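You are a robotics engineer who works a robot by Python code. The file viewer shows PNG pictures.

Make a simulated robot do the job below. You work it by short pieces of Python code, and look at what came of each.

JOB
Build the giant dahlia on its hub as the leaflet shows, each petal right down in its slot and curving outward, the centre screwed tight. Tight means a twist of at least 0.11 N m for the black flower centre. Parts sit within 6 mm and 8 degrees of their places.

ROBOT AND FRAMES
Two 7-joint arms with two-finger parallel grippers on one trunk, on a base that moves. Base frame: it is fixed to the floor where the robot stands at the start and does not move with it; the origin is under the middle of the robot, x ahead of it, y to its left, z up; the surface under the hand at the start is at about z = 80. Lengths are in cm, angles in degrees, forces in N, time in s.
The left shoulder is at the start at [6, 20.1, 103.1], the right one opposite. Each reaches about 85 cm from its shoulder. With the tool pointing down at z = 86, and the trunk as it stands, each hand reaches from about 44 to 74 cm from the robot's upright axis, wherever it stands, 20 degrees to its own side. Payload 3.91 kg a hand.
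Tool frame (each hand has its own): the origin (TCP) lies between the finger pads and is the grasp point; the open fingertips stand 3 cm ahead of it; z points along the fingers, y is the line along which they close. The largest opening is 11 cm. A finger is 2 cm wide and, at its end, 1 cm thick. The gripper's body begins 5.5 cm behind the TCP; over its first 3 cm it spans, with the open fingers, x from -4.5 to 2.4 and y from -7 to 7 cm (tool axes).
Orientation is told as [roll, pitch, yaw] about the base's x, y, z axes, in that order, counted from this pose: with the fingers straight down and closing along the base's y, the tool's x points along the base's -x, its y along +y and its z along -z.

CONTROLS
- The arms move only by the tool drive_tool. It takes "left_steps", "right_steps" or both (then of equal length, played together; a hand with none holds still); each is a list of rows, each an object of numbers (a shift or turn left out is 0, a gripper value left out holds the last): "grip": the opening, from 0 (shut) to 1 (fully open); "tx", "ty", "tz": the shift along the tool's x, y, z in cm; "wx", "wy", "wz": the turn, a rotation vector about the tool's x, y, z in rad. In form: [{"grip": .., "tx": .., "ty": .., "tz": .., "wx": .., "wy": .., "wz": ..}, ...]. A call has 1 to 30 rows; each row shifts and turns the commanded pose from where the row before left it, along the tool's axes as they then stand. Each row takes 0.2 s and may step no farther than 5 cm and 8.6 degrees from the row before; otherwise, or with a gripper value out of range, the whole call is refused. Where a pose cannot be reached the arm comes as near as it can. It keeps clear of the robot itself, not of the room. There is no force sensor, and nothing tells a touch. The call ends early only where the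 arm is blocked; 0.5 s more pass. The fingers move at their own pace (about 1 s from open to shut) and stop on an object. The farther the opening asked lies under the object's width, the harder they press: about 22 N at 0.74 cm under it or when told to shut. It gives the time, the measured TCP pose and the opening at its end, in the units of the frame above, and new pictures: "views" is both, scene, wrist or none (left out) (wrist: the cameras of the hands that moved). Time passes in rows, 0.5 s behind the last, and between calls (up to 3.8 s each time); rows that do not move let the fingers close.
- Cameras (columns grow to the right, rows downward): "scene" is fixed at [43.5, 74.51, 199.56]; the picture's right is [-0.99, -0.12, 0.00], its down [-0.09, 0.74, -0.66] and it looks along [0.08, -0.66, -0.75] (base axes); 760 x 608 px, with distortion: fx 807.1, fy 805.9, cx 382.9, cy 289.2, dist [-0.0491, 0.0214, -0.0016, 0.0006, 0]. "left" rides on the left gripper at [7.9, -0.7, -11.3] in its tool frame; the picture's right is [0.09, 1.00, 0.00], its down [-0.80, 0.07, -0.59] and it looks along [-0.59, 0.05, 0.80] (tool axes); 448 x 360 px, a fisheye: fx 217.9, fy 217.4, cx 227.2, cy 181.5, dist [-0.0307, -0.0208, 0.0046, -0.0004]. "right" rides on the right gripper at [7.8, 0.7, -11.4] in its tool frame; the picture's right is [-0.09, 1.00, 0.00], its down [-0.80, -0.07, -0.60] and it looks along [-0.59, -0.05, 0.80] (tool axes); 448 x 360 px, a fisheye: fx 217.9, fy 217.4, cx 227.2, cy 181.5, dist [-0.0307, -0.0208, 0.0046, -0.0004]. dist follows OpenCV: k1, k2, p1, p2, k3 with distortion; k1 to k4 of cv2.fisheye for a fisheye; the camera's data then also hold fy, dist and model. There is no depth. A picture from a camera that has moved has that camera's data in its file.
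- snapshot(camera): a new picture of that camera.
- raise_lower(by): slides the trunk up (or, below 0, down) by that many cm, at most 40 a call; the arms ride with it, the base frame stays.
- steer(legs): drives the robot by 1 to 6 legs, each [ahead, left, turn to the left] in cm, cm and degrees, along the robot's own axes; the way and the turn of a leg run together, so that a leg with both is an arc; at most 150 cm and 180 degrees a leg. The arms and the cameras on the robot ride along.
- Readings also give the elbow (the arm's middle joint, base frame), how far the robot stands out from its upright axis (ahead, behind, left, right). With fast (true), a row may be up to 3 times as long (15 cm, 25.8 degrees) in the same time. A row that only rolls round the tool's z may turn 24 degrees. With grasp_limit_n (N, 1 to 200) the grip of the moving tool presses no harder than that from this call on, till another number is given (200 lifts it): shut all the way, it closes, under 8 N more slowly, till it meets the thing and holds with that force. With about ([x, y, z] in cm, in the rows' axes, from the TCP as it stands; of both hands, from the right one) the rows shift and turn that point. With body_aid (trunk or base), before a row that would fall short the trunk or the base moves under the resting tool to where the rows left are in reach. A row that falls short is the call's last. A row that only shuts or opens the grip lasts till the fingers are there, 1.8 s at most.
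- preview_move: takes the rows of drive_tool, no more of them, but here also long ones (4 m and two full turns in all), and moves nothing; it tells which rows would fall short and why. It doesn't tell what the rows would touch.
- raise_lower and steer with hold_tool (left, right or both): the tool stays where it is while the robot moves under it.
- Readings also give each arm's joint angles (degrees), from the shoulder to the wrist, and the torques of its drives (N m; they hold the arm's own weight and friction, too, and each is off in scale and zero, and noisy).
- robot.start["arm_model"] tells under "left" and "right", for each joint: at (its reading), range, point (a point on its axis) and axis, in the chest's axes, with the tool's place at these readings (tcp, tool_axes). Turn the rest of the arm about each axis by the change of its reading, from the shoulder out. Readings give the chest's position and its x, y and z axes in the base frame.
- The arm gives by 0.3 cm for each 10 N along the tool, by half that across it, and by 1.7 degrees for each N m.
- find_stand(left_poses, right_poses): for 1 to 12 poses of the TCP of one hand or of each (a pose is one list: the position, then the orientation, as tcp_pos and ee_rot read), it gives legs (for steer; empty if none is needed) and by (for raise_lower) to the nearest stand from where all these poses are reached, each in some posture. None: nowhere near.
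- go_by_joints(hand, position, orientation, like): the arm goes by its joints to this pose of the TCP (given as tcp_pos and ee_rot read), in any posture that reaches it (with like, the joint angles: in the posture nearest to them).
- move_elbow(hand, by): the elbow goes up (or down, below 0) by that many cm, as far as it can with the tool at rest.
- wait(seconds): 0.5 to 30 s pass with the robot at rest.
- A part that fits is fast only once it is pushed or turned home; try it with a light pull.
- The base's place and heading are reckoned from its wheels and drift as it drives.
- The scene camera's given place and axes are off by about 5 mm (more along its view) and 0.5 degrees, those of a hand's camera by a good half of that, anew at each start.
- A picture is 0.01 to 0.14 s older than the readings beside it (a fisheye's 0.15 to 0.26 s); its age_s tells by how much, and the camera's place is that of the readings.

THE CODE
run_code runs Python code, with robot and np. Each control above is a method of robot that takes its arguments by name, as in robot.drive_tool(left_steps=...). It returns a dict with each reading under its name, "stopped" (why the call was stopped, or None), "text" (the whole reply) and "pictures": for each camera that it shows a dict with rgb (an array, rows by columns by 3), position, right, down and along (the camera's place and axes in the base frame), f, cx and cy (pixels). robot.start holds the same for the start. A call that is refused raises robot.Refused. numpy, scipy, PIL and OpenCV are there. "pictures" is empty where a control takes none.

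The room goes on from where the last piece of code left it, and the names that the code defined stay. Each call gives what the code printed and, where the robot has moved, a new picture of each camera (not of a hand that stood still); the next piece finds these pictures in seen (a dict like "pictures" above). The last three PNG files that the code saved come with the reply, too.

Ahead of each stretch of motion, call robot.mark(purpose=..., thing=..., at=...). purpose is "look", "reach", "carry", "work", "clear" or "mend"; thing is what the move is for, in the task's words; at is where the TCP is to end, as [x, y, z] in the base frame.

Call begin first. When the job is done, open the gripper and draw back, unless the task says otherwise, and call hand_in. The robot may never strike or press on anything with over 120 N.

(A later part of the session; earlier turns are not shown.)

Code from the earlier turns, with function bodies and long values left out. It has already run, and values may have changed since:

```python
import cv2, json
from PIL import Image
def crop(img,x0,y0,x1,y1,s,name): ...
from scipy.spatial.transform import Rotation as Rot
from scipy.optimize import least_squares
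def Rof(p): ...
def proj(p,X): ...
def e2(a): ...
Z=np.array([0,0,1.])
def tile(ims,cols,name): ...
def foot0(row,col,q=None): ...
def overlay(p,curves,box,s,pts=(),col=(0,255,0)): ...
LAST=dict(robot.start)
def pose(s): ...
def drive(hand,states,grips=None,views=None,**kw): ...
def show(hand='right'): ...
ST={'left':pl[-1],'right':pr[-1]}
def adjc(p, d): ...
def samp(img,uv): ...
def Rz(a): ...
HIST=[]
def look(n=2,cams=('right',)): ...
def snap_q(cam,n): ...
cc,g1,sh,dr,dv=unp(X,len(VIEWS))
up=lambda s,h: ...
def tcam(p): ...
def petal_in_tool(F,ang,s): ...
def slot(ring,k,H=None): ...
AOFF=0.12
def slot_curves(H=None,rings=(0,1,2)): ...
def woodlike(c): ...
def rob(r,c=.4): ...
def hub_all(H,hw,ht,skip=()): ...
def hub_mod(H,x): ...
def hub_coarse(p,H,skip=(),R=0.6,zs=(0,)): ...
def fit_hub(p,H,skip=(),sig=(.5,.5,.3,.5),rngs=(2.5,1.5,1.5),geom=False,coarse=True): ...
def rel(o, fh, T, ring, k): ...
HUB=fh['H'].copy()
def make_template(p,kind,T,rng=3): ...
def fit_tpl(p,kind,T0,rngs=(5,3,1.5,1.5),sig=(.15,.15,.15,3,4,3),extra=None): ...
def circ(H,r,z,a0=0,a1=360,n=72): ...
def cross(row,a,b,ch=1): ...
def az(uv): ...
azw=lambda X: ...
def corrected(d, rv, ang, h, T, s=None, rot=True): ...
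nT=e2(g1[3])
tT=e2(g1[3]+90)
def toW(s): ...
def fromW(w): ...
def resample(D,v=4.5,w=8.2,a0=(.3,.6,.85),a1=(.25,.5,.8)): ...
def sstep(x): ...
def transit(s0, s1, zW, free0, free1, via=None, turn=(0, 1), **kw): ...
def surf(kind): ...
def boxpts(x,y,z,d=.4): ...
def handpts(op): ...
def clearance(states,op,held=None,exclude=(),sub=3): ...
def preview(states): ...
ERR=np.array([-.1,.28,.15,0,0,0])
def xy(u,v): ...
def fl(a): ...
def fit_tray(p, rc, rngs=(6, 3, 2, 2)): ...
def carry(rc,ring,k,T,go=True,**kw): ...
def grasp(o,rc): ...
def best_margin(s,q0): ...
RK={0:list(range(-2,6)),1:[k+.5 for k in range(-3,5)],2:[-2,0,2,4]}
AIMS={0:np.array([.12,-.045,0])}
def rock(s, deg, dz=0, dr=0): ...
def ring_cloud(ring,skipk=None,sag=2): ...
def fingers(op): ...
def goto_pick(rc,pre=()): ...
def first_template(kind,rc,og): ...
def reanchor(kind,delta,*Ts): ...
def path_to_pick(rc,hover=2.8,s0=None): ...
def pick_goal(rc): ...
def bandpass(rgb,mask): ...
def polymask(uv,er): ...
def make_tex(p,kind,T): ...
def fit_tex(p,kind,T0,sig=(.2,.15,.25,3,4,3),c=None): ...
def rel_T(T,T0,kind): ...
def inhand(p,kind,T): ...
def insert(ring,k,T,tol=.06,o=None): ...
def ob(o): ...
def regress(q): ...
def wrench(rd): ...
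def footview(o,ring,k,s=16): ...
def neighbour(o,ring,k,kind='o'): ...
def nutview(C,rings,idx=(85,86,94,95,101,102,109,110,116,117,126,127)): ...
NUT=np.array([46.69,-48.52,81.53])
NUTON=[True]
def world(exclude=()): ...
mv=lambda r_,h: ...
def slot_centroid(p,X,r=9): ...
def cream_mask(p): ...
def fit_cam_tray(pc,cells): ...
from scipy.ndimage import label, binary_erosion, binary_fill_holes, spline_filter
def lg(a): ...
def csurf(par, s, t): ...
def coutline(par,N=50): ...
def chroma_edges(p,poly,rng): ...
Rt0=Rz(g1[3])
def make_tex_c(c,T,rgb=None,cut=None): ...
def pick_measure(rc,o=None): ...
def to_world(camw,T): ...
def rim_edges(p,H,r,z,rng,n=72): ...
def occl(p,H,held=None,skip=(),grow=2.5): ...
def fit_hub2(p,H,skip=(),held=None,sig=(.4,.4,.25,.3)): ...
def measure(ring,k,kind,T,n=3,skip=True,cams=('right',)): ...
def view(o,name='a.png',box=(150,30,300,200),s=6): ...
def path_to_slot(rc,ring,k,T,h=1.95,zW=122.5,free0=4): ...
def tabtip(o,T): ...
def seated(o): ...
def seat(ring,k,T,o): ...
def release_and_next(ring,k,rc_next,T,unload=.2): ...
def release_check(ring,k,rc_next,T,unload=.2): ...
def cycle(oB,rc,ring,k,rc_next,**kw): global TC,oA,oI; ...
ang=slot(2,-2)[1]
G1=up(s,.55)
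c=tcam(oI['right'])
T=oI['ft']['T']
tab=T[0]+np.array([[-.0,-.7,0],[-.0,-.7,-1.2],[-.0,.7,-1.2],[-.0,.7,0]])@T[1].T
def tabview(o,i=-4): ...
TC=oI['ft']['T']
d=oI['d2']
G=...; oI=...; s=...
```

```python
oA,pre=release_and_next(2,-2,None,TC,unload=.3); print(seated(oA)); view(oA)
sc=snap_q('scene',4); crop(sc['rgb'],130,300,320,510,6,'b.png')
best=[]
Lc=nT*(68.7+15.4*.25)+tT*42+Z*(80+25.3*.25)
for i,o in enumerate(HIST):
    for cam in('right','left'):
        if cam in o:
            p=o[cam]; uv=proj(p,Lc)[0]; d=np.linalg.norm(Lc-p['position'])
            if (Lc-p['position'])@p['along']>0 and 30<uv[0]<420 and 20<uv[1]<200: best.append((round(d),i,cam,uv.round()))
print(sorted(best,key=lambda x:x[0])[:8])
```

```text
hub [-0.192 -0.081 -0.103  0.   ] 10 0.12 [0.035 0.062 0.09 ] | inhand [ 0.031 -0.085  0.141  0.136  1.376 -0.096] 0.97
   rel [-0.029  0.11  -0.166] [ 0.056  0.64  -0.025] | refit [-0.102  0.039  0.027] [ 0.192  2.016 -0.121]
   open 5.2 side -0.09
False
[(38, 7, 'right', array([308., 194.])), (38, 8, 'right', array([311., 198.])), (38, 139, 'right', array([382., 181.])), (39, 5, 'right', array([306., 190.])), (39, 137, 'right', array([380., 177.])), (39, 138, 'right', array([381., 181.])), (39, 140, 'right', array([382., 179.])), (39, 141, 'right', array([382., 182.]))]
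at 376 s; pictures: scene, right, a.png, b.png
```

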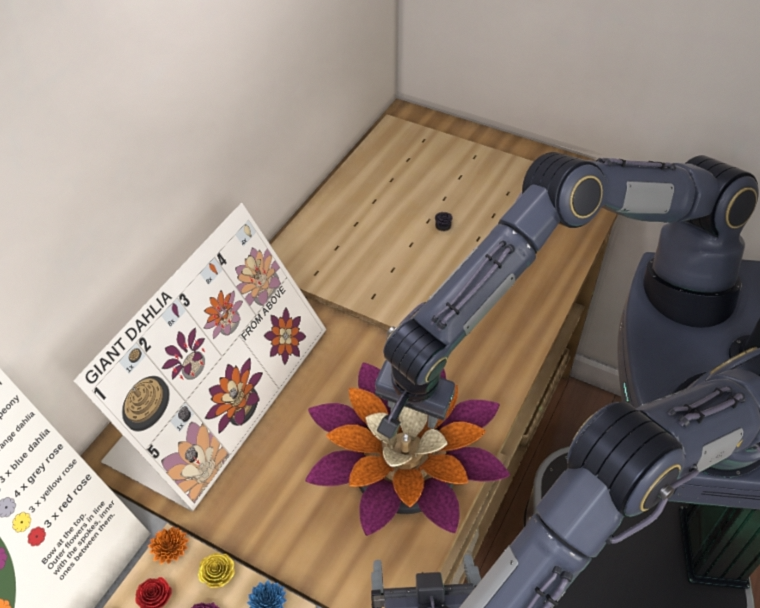

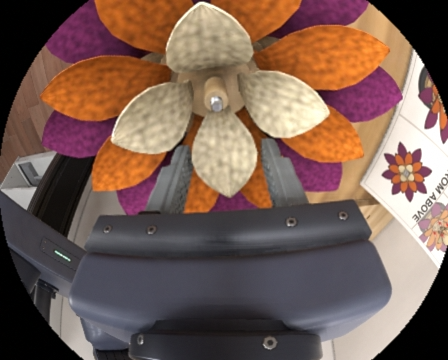

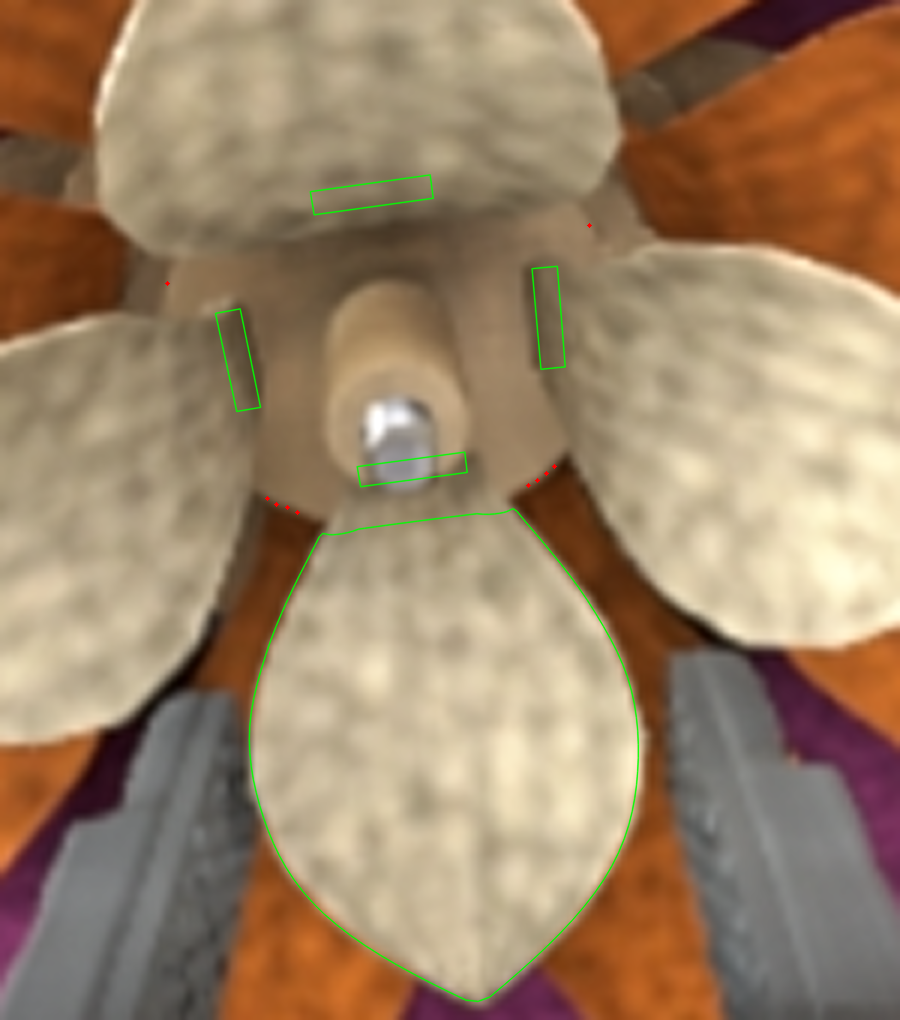

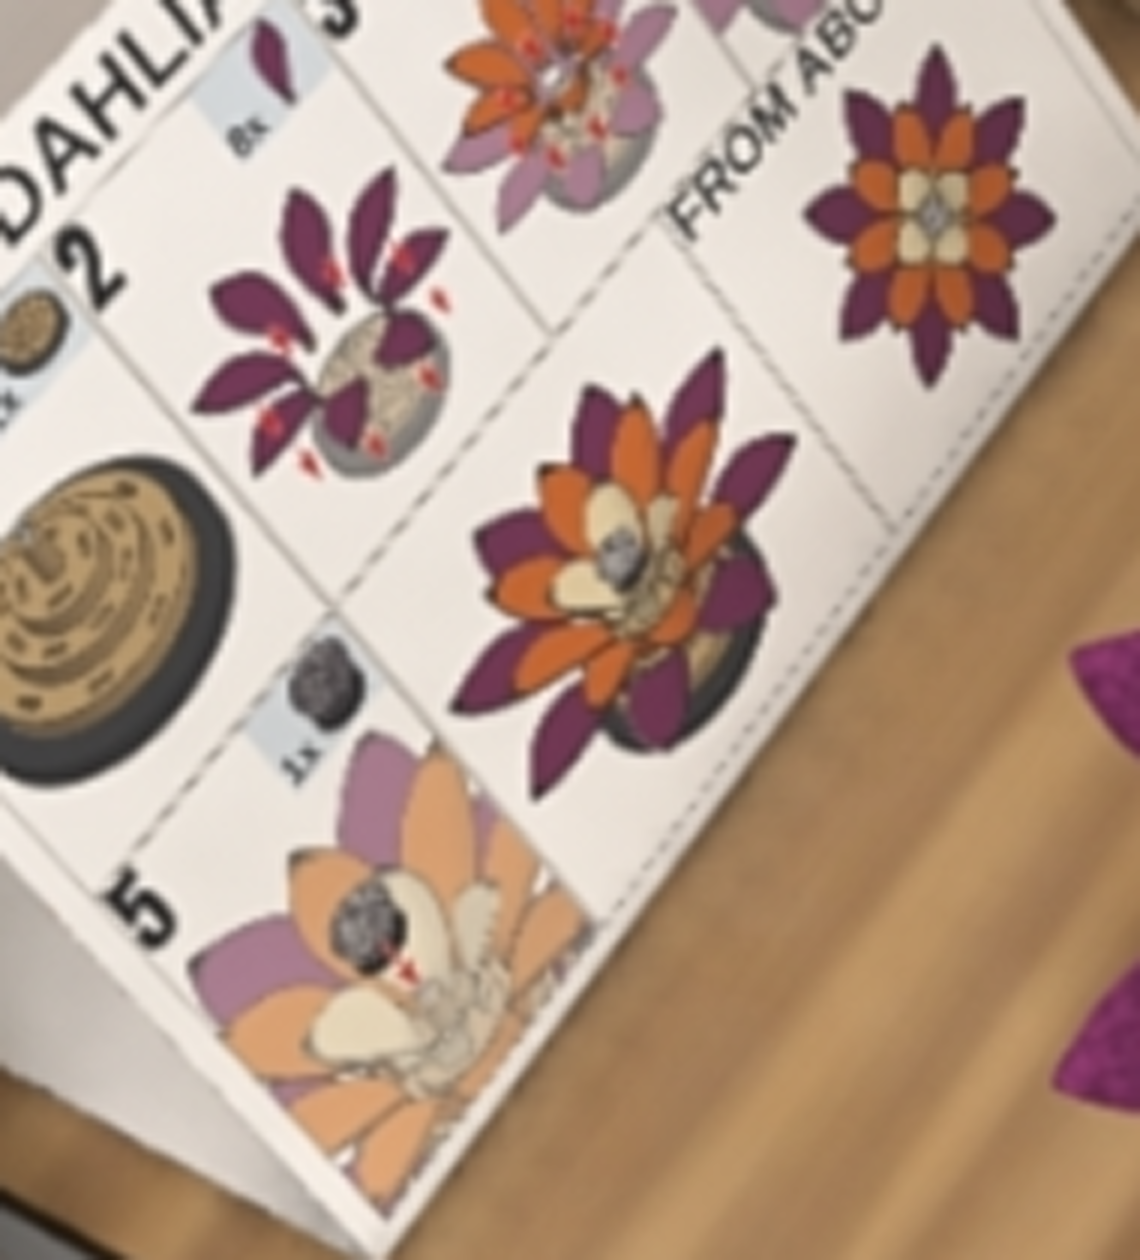

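```python
def cream_T(k,H,d=(.01,-.02,-.11),rv=(0,1.2,0)):
    Sl,a=slot(2,k,H); return Sl+Rz(a)@(np.array(d)-[AOFF,0,0]),Rz(a)@Rot.from_rotvec(np.radians(rv)).as_matrix()
piv=np.array([1.9,0,4.0])
for o in (HIST[-2],HIST[-1]):
    c=o['fh']['cam']; H=o['fh']['H']
    for k in RK[2]:
        T0=cream_T(k,H); f=fit_tex(o['right'],'c',T0,sig=(.2,.2,.3,.6,.6,.6),c=c); Sl,a=slot(2,k,H)
        print(k,f['x'].round(2),round(f['ncc'],2),f['sd'][:3].round(3))
    print()
```

```text
-2 [-0.01  0.08  0.03 -0.06  0.16  0.02] 0.98 [0.024 0.005 0.028]
0 [ 0.01 -0.08  0.01  0.7   0.08 -0.05] 0.93 [0.015 0.02  0.044]
2 [-0.06 -0.03 -0.01  1.11 -4.49 -0.16] 0.4 [0.009 0.007 0.051]
4 [-0.03  0.04  0.02 -0.77 -0.04 -0.69] 0.95 [0.014 0.017 0.035]

-2 [-0.06  0.04  0.11  0.11  0.17 -0.14] 0.97 [0.025 0.005 0.028]
0 [-0.01  0.    0.1   0.57 -0.03  0.03] 0.93 [0.015 0.02  0.041]
2 [ 0.01 -0.01  0.14 -0.09 -3.09 -0.51] 0.44 [0.009 0.007 0.048]
4 [-0.01 -0.03  0.12 -0.78 -0.04 -0.66] 0.95 [0.014 0.016 0.034]
at 376 s; pictures: none, as the robot has not moved
```

```python
def postview(zs,zw,rs=.33,rw=.78):
    ims=[]; idx=[i for i,o in enumerate(HIST) if 'fh' in o and o['fh']['n']>45]
    for i in [idx[j] for j in np.linspace(0,len(idx)-1,11).astype(int)]+[len(HIST)-2]:
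        o=HIST[i]; c=o['fh']['cam']; H=o['fh']['H']; uv=proj(c,np.r_[H[:2],88.3])[0]
        if uv[1]<12: continue
        dz=H[5]-HUB[5]; im=overlay(c,[circ(H,rs,zs+dz),circ(H,rw,zw+dz)],(uv[0]-17,max(uv[1]-17,0),uv[0]+17,max(uv[1]-17,0)+34),10); cv2.putText(im,str(i),(4,16),0,.5,(255,255,0),1); ims.append(im)
    tile(ims,4,'a.png')
postview(89.6,88.5)
ims=[]; N0=NUT+Z*1.5
for i,o in enumerate(HIST):
    if i<142 or 'right' not in o: continue
    p=adjc(o['right'],cc['right']); uv=proj(p,N0)[0]; d=np.linalg.norm(p['position']-N0)
    if d<32 and 280<uv[0]<438 and 8<uv[1]<200:
        p['rgb']=(255*(p['rgb']/255.)**.5).astype(np.uint8); box=(uv[0]-24,uv[1]-24,uv[0]+24,uv[1]+24)
        ims+=[overlay(p,[],box,7),overlay(p,[circ(NUT,r,NUT[2]+h) for r,h in((1.6,0),(1.6,1.6),(1.9,2.2))],box,7)]; print(i,d)
tile(ims,4,'b.png')
lf=snap_q('left',4); crop(lf['rgb'],120,40,330,220,6,'c.png')
```

```text
158 24.80283528868404
159 23.13788463841876
165 28.26664992009708
166 26.701475231273427
at 376 s; pictures: a.png, b.png, c.png
```

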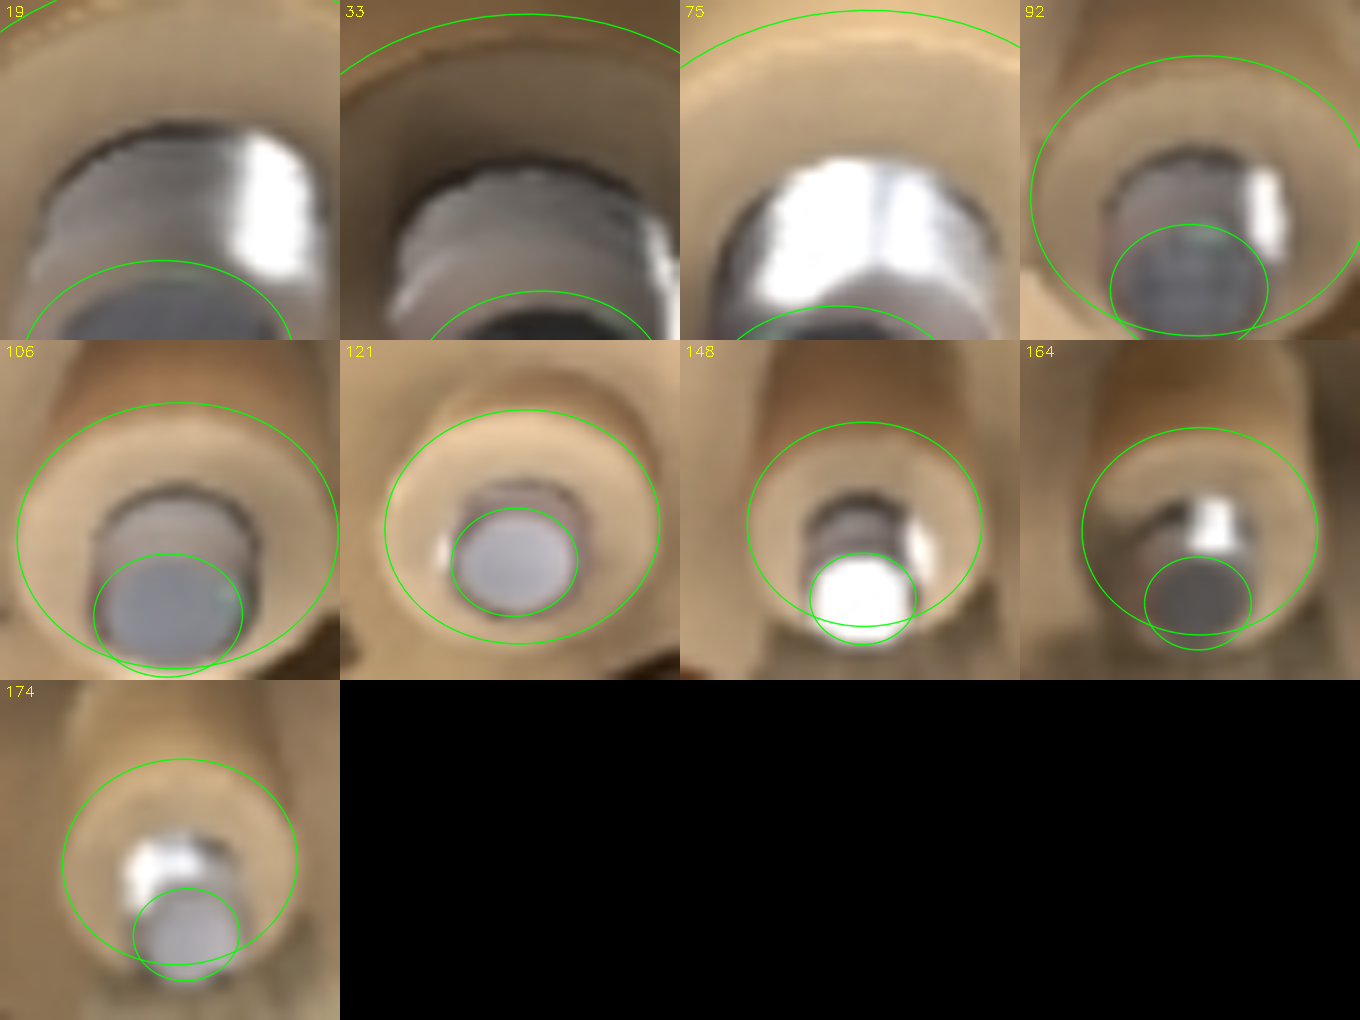

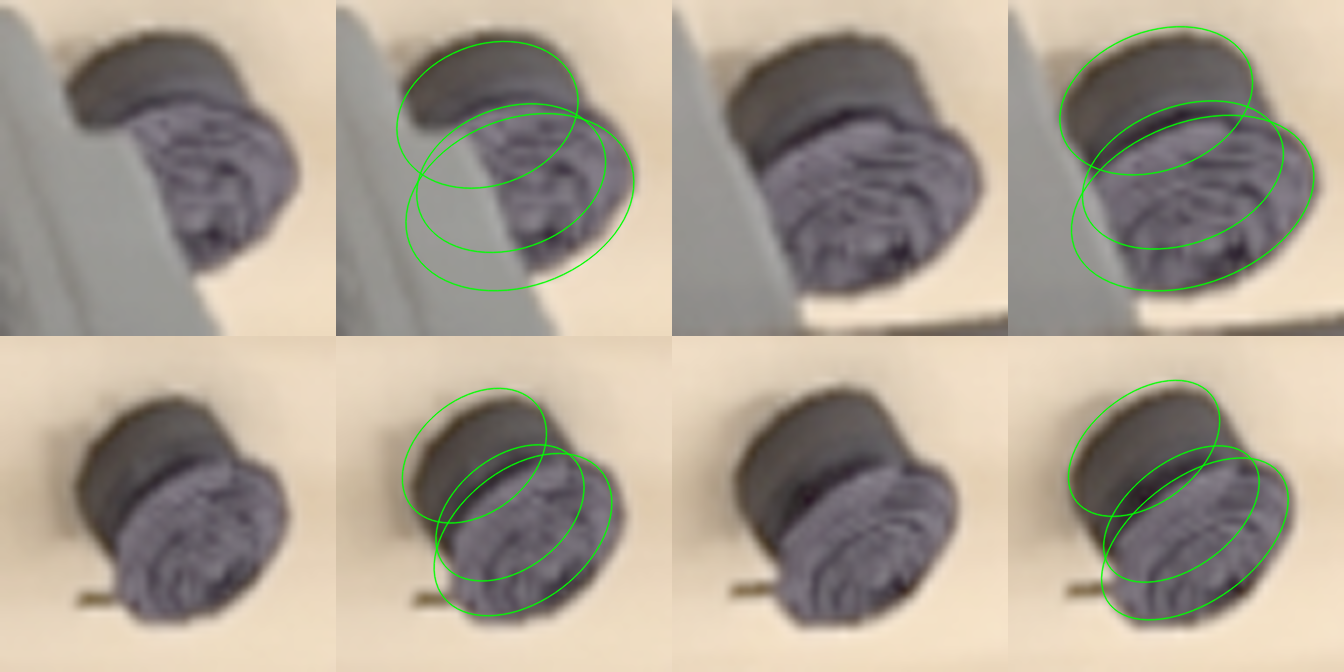

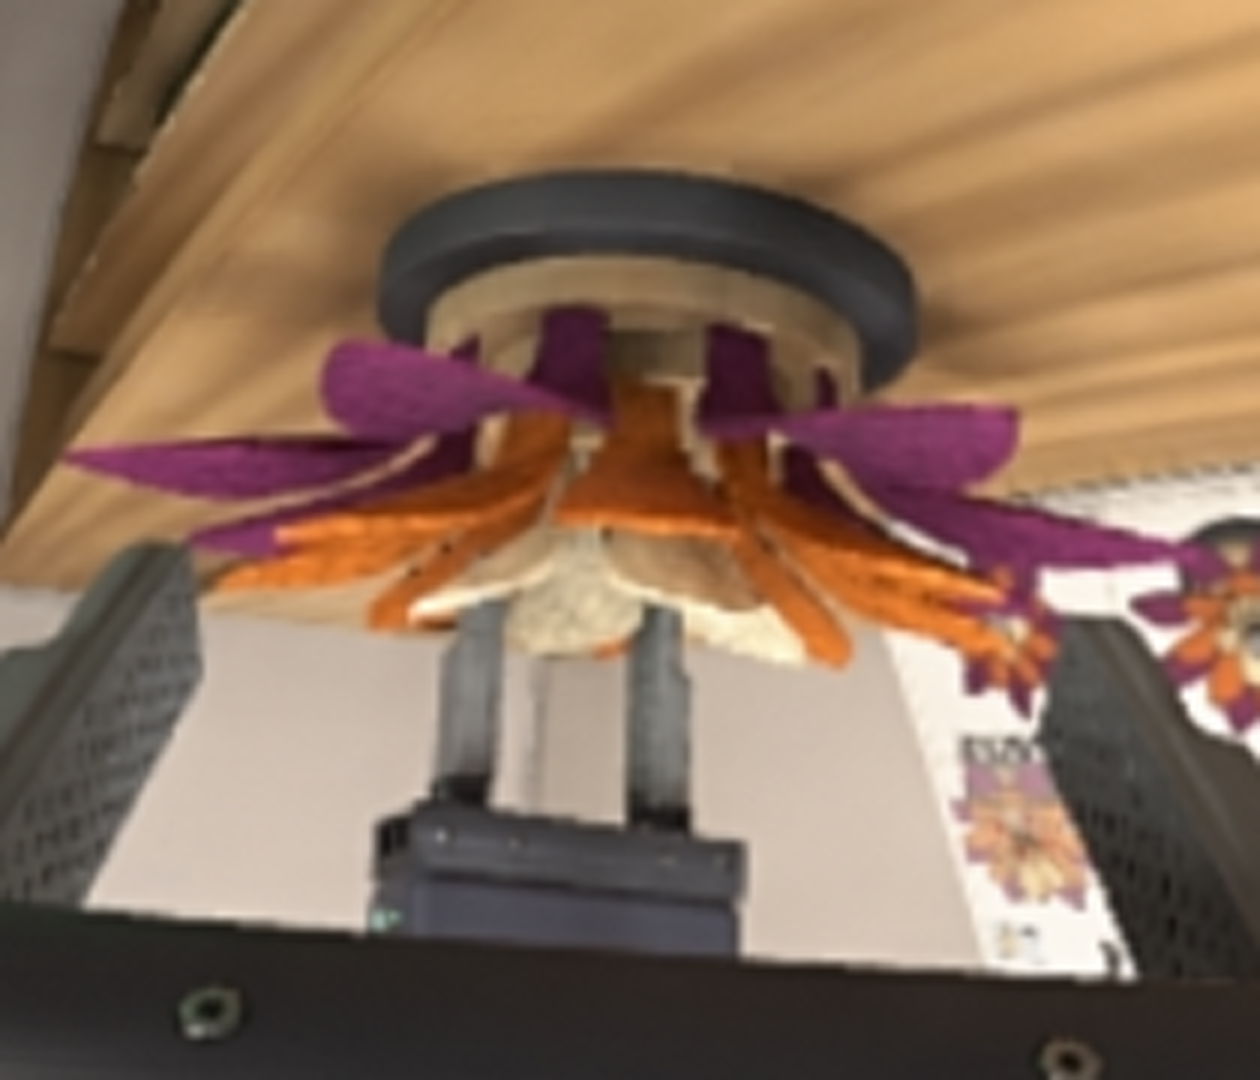

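```python
postview(89.55,88.72,.3,.75)
def slot_blobs(p):
    g=p['rgb'][...,0].astype(float); bg=cv2.medianBlur(p['rgb'][...,0].copy(),21).astype(float); w=np.clip(1-g/(bg+1)-.15,0,1)*(bg>110)
    lab,n=label(w>.12); out=[]
    for j in range(1,n+1):
        v,u=np.where(lab==j)
        if 8<len(v)<260:
            m=cv2.dilate((lab==j).astype(np.uint8),np.ones((7,7),np.uint8))>0; ring=m&~(cv2.dilate((lab==j).astype(np.uint8),np.ones((5,5),np.uint8))>0)
            if woodlike(p['rgb'][ring].astype(float)).mean()>.95 and w[v,u].max()>.35: out.append([(u*w[v,u]).sum()/w[v,u].sum(),(v*w[v,u]).sum()/w[v,u].sum()])
    return np.array(out)
CELLS=np.array([foot0(r,q,g1)+nT*AOFF for r in(0,1,2) for q in range(0,7)])
def reg_tray(p,verbose=True):
    pc=adjc(p,cc['right']); B=slot_blobs(p); uv=proj(pc,CELLS); d=np.linalg.norm(uv[:,None]-B[None],axis=2); ok=(d.min(1)<5)&((CELLS-pc['position'])@pc['along']>0)
    Xs,ob=CELLS[ok],B[d.argmin(1)][ok]
    f=least_squares(lambda x:np.r_[(rob((proj(adjc(pc,x),Xs)-ob).ravel(),.3)/.2),x/[.2,.2,.2,.15,.15,.15]],np.zeros(6)); q=adjc(pc,f.x)
    if verbose: print(ok.sum(),'cam shift',q['position']-pc['position'],'med',np.median(np.abs(f.fun[:-6]))*.2)
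    return q,int(ok.sum())
def nut_edges(c,C,r,Rn=np.eye(3),span=75,rng=4):
    # near arc of the bottom rim, dark inside
    v=Rn.T@(c['position']-C); a0=np.degrees(np.arctan2(v[1],v[0])); Nn=np.array([e2(a0+a) for a in np.linspace(-span,span,31)])@Rn.T; A=C+Nn*r; uv=proj(c,A)
    t=np.gradient(uv,axis=0); t/=np.linalg.norm(t,axis=1)[:,None]; n=np.c_[t[:,1],-t[:,0]]; n*=np.sign(((proj(c,A+.01*Nn)-uv)*n).sum(1))[:,None]
    s=np.arange(-rng-1.5,rng+1.51,.25); g=samp(c['rgb'],uv[:,None]+s[None,:,None]*n[:,None])[...,0]; ok=np.zeros(31,bool); off=np.zeros(31)
    for i in range(31):
        j=np.arange(6,len(s)-6); k=j[(g[i,j+3]-g[i,j-3]).argmax()]; ci,co=g[i,k-6],g[i,k+6]
        if ci>60 or co<ci*1.8 or co<50 or not 2<uv[i,1]: continue
        a=(g[i,k-6:k+7]-ci)/(co-ci); m=np.where((a[:-1]<.5)&(a[1:]>=.5))[0]
        if len(m)==0: continue
        m=m[np.abs(m-6).argmin()]; off[i]=s[k-6+m]+.25*(.5-a[m])/(a[m+1]-a[m]); ok[i]=True
    return Nn,n,uv+off[:,None]*n,ok
OB=[]
for i in (94,95,101,102,116,117,126,127,158,159,165,166):
    print(i,end=' '); c,n=reg_tray(HIST[i]['right'])
    if n>=4: OB.append((i,c,nut_edges(c,NUT,1.6,span=60)))
f=least_squares(lambda x:np.concatenate([rob(((proj(c,np.r_[x[:2],NUT[2]]+Nn[ok]*x[2])-pt[ok])*n[ok]).sum(1),.3) for i,c,(Nn,n,pt,ok) in OB]),[NUT[0],NUT[1],1.6]); print(f.x,len(f.fun),np.median(np.abs(f.fun)),(f.x[:2]-foot0(0,3,g1)[:2])@Rt0[:2,:2])
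NUT[:2]=f.x[:2]; RN=f.x[2]; ims=[]
for i,c,e in OB:
    uv=proj(c,NUT+Z*1.5)[0]; c=dict(c); c['rgb']=(255*(c['rgb']/255.)**.5).astype(np.uint8); x0=np.clip(uv[0]-34,0,379); y0=max(uv[1]-34,0)
    ims.append(overlay(c,[circ(NUT,r,NUT[2]+h) for r,h in((RN,0),(RN,1.8),(1.9,2.3))],(x0,y0,x0+68,y0+68),5))
tile(ims,4,'b.png')
```

```text
94 2 cam shift [0.049 0.048 0.013] med 0.056171920063006024
95 2 cam shift [ 0.089  0.014 -0.238] med 0.0561477608616309
101 4 cam shift [ 0.129 -0.094 -0.169] med 0.03018305666861141
102 4 cam shift [ 0.111 -0.033 -0.186] med 0.04495126647922076
116 6 cam shift [ 0.104  0.071 -0.002] med 0.031508433015604104
117 4 cam shift [ 0.068 -0.002 -0.261] med 0.07374206016160156
126 6 cam shift [ 0.226 -0.024 -0.309] med 0.04499835268861013
127 4 cam shift [ 0.009  0.056 -0.255] med 0.06861540000761382
158 7 cam shift [ 0.202  0.045 -0.011] med 0.09386594183712776
159 6 cam shift [ 0.039  0.085 -0.166] med 0.0903399732474965
165 5 cam shift [ 0.079  0.033 -0.351] med 0.12140032658621357
166 4 cam shift [ 0.084  0.098 -0.196] med 0.10054728840008753
[ 46.725 -48.548   1.62 ] 310 0.13893150262653808 [ 8.262 -0.196]
at 376 s; pictures: a.png, b.png
```

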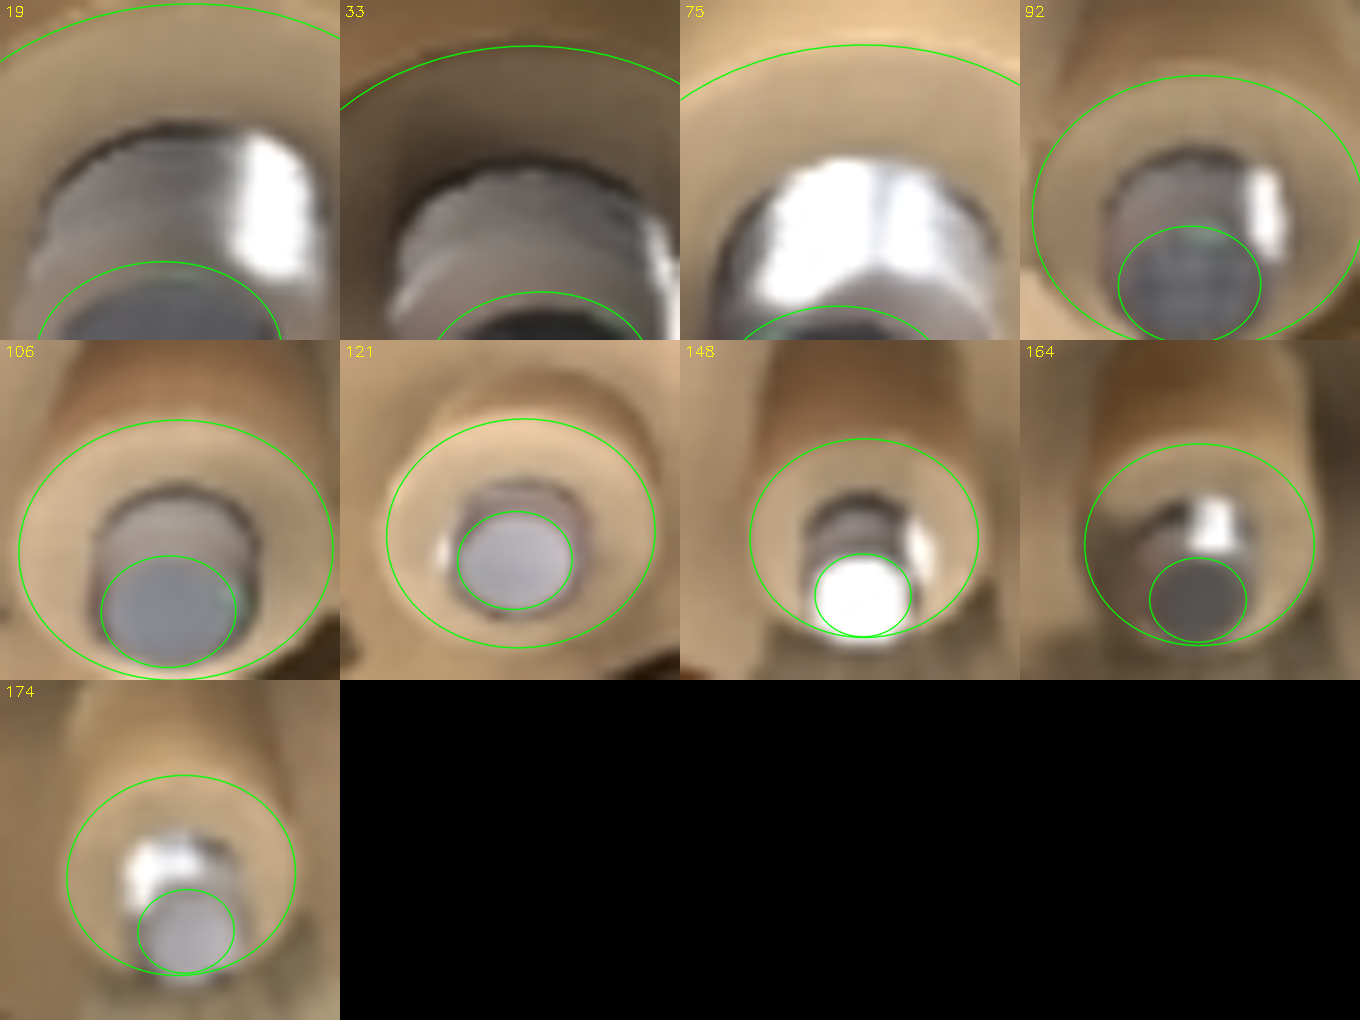

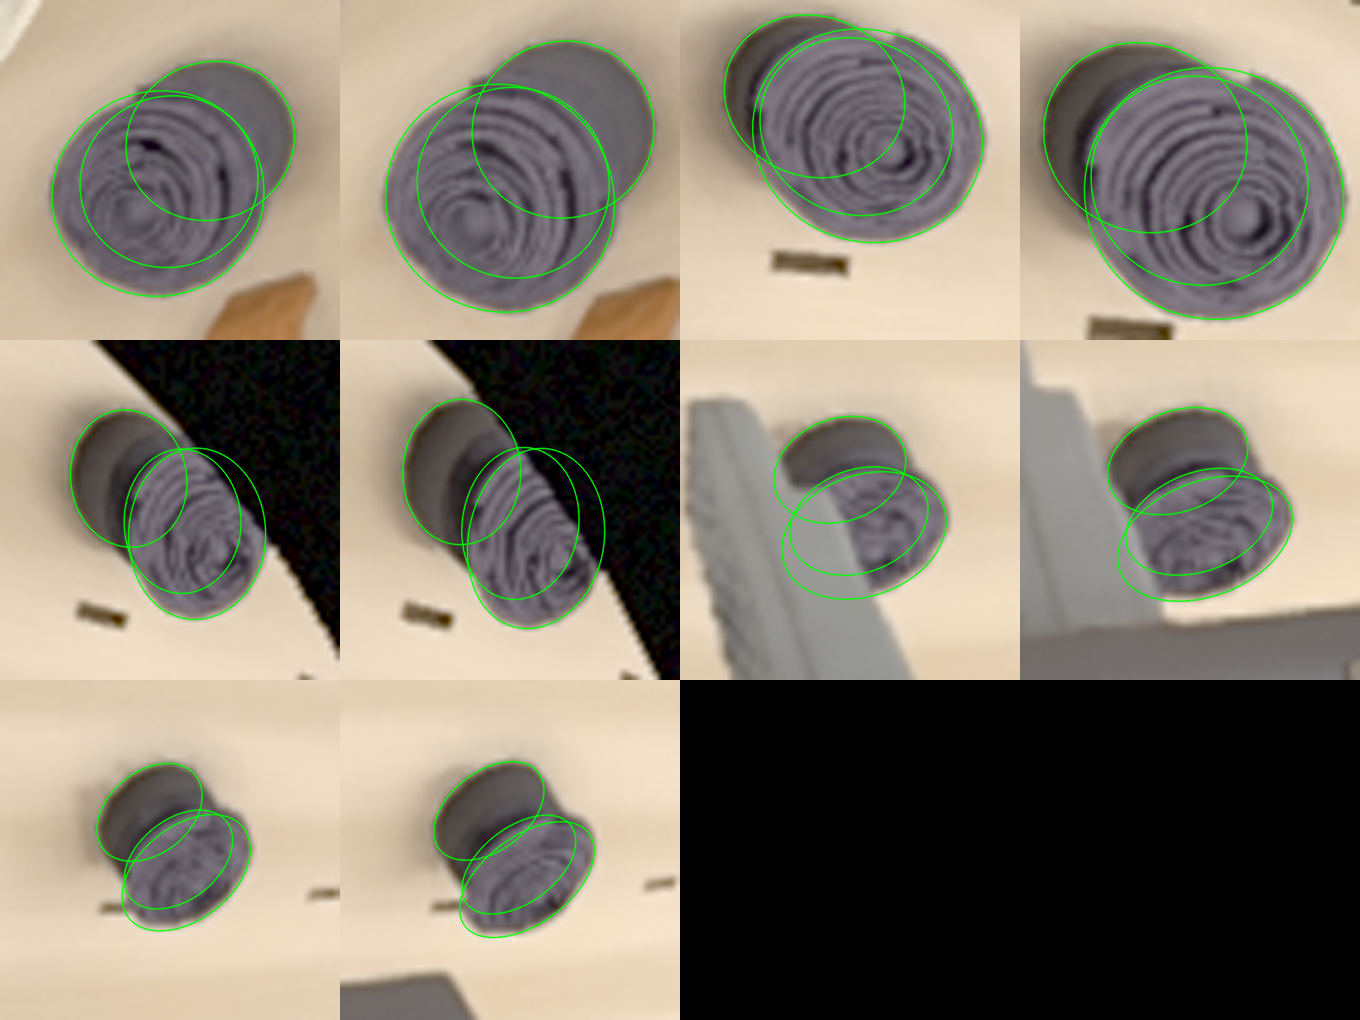

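```python
ZSH,ZTOP=88.72,89.55; YP=55.
GN=np.r_[NUT[:2]+[-.1,-.03],NUT[2]+.15+1.0+3,0,0,YP]
pts=list(pre)+transit(pre[-1],up(GN,2.9)-ERR,max(toW(pre[-1])[2]+3.,114),1.2,0.3,turn=(0,.95),a0=(.45,.75),a1=(.15,.4,.75))
print(len(pts),clearance(pts[4:],5.5),preview(pts))
Gh=np.r_[HUB[:2],ZTOP+.5+4,0,0,212.]
p2=transit(GN-ERR,Gh-ERR,117.5,2,2.5,turn=(0,.95),a0=(.15,.4,.8),a1=(.15,.4,.75)); print(len(p2))
for p in pts[::2]: print(p.round(1))
print(ST['right'])
```

```text
28 {'hand-nut': (1.8, 23.0), 'hand-hub(2, -2)': (3.1, 0.0), 'hand-hub(1, -2.5)': (3.8, 0.7), 'hand-hub(1, -1.5)': (3.8, 1.3)} every row is in reach
26
[  47.7    3.9   92.4    3.4  -10.7 -105.2]
[  47.5    3.5   94.6    3.4  -10.7 -105.2]
[ 47.9   0.1  97.4   3.3 -10.3 -98.9]
[ 48.7  -5.6  97.5   3.   -9.3 -82.9]
[ 49.2 -10.   97.4   2.6  -8.2 -67. ]
[ 49.4 -13.7  97.4   2.3  -7.1 -51. ]
[ 49.2 -17.3  97.3   1.9  -6.  -35. ]
[ 48.9 -20.9  97.3   1.6  -5.  -19. ]
[ 48.4 -24.9  97.3   1.2  -3.9  -3.1]
[ 47.9 -29.2  97.2   0.9  -2.8  12.9]
[ 47.3 -34.2  97.2   0.6  -1.8  28.8]
[ 46.9 -40.5  97.2   0.2  -0.7  44.7]
[ 46.7 -47.6  93.9   0.    0.   55. ]
[ 46.7 -48.9  89.1   0.    0.   55. ]
[  47.775    4.02    92.001    3.437  -10.741 -105.16 ]
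at 376 s; pictures: scene
```

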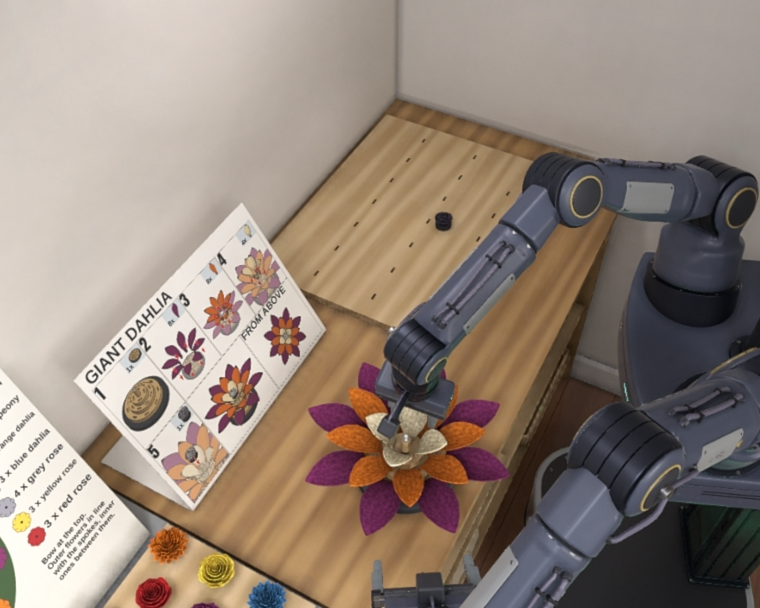

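```python
robot.mark(purpose='reach',thing='black flower centre',at=fl(GN[:3]))
gr=[None]*(len(pts)+1); gr[8]=5.5/11
drive('right',pts+[pts[-1]],gr); show()
def nut_on_tray(o):
    c,n=reg_tray(o['right']); Nn,nn,pt,ok=nut_edges(c,NUT,RN,span=70)
    f=least_squares(lambda x:rob(((proj(c,np.r_[x,NUT[2]]+Nn[ok]*RN)-pt[ok])*nn[ok]).sum(1),.3),NUT[:2]); Cw=np.r_[f.x,NUT[2]]
    ct=tcam(o['right']); Rw=Rof(ct).T@Rof(c); Ct=ct['position']+Rw@(Cw-c['position'])
    print('nut on tray',f.x-NUT[:2],ok.sum(),'in tool',Ct,'axis',Rw@Z); return c,Cw,Ct,Rw@Z
oN=look(3); c,Cw,Ct,ax=nut_on_tray(oN)
Image.fromarray(overlay(c,[circ(Cw,r,Cw[2]+h) for r,h in((RN,0),(1.85,2.3))],(150,70,300,220),7)).save('a.png')
```

```text
t 382.8 err [-0.16  0.41 -0.04] [-0.08  0.06 -0.3 ] open 5.47 q [43.2, 48.8, 33.9, 85.3, -54.8, 57.5, -41.7] tq [-4.46, -17.93, 4.64, -1.93, 0.0, 0.07, 0.02] chest [-3.73, -10.18, 111.04]
10 cam shift [ 0.105 -0.261 -0.04 ] med 0.1290902563562041
nut on tray [-0.029 -0.023] 31 in tool [-0.103  0.07   6.845] axis [ 0.003 -0.001 -1.   ]
at 383 s; pictures: scene, right, a.png
```

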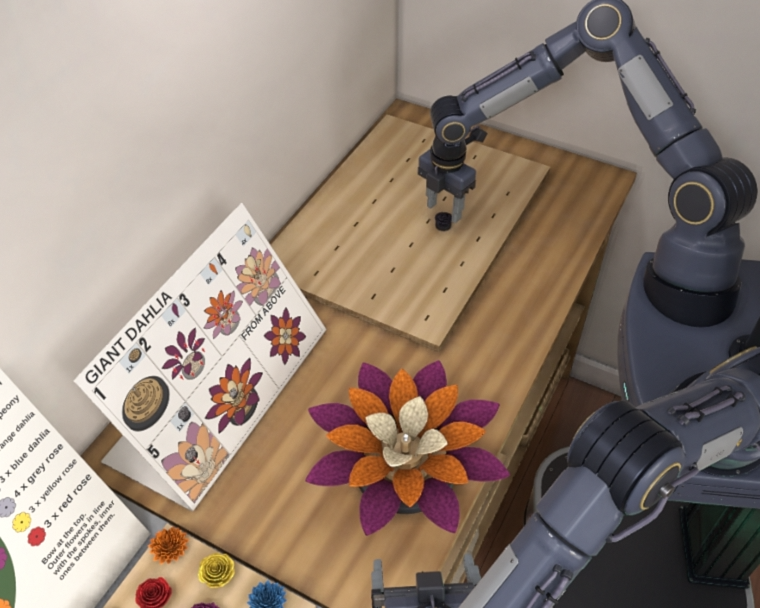

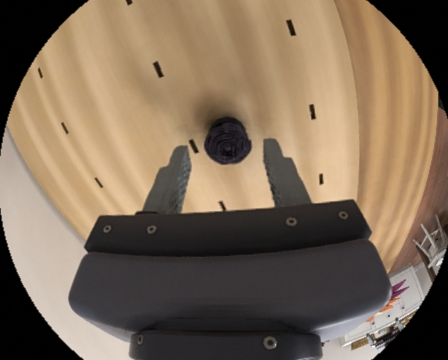

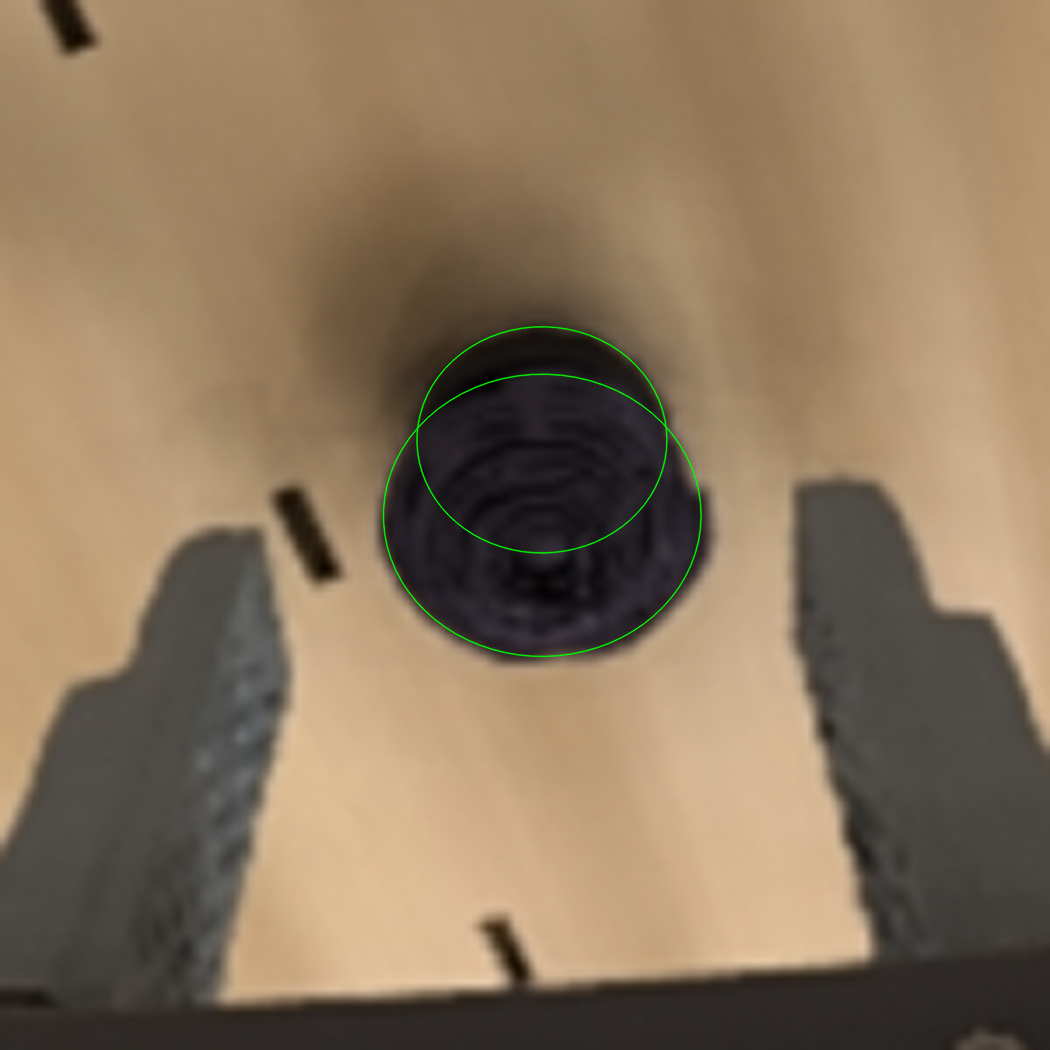

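```python
s=ST['right']; P,R=pose(s); dl=np.r_[R@(Ct-[0,0,4.1]),0,0,0]
drive('right',[s+dl*[.8,.8,.4,0,0,0],s+dl*[1,1,.85,0,0,0],s+dl,s+dl],[4.7/11,None,None,None]); show()
oN=look(3); c,Cw,Ct,ax=nut_on_tray(oN)
s=ST['right']; e=Ct-[0,0,4.05]; e[np.abs(e)<[.06,.15,.15]]=0; G=s+np.r_[R@e,0,0,0]; print('trim',e)
if np.abs(e).max()<.6:
    drive('right',([G] if e.any() else [])+[G,G],([None] if e.any() else [])+[0,None]); show(); NUTON[0]=False
    oN=look(3); c,Cw,Ct,ax=nut_on_tray(oN)
c=dict(c); c['rgb']=(255*(c['rgb']/255.)**.6).astype(np.uint8)
Image.fromarray(overlay(c,[circ(Cw,r,Cw[2]+h) for r,h in((RN,0),(1.85,2.3))],(170,100,280,210),9)).save('a.png')
```

```text
t 384.0 err [-0.07  0.4   0.09] [-0.11  0.2  -0.3 ] open 4.65 q [42.8, 51.8, 31.9, 84.9, -56.6, 54.7, -40.7] tq [-4.57, -17.31, 4.53, -1.76, -0.03, 0.04, 0.01] chest [-3.73, -10.18, 111.04]
6 cam shift [ 0.066 -0.165 -0.148] med 0.058354606983105066
nut on tray [-0.03  -0.005] 25 in tool [ 0.047 -0.076  4.129] axis [ 0.003 -0.    -1.   ]
trim [0. 0. 0.]
t 385.0 err [-0.1   0.51  0.17] [ 0.01  0.36 -0.3 ] open 3.34 q [42.8, 51.8, 31.9, 84.9, -56.5, 54.9, -40.8] tq [-4.37, -17.53, 4.85, -2.08, 0.04, 0.17, -0.04] chest [-3.73, -10.18, 111.04]
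6 cam shift [ 0.008 -0.051 -0.092] med 0.06109955316207655
nut on tray [-0.114  0.068] 22 in tool [0.018 0.004 4.126] axis [ 0.005  0.002 -1.   ]
at 385 s; pictures: scene, right, a.png
```

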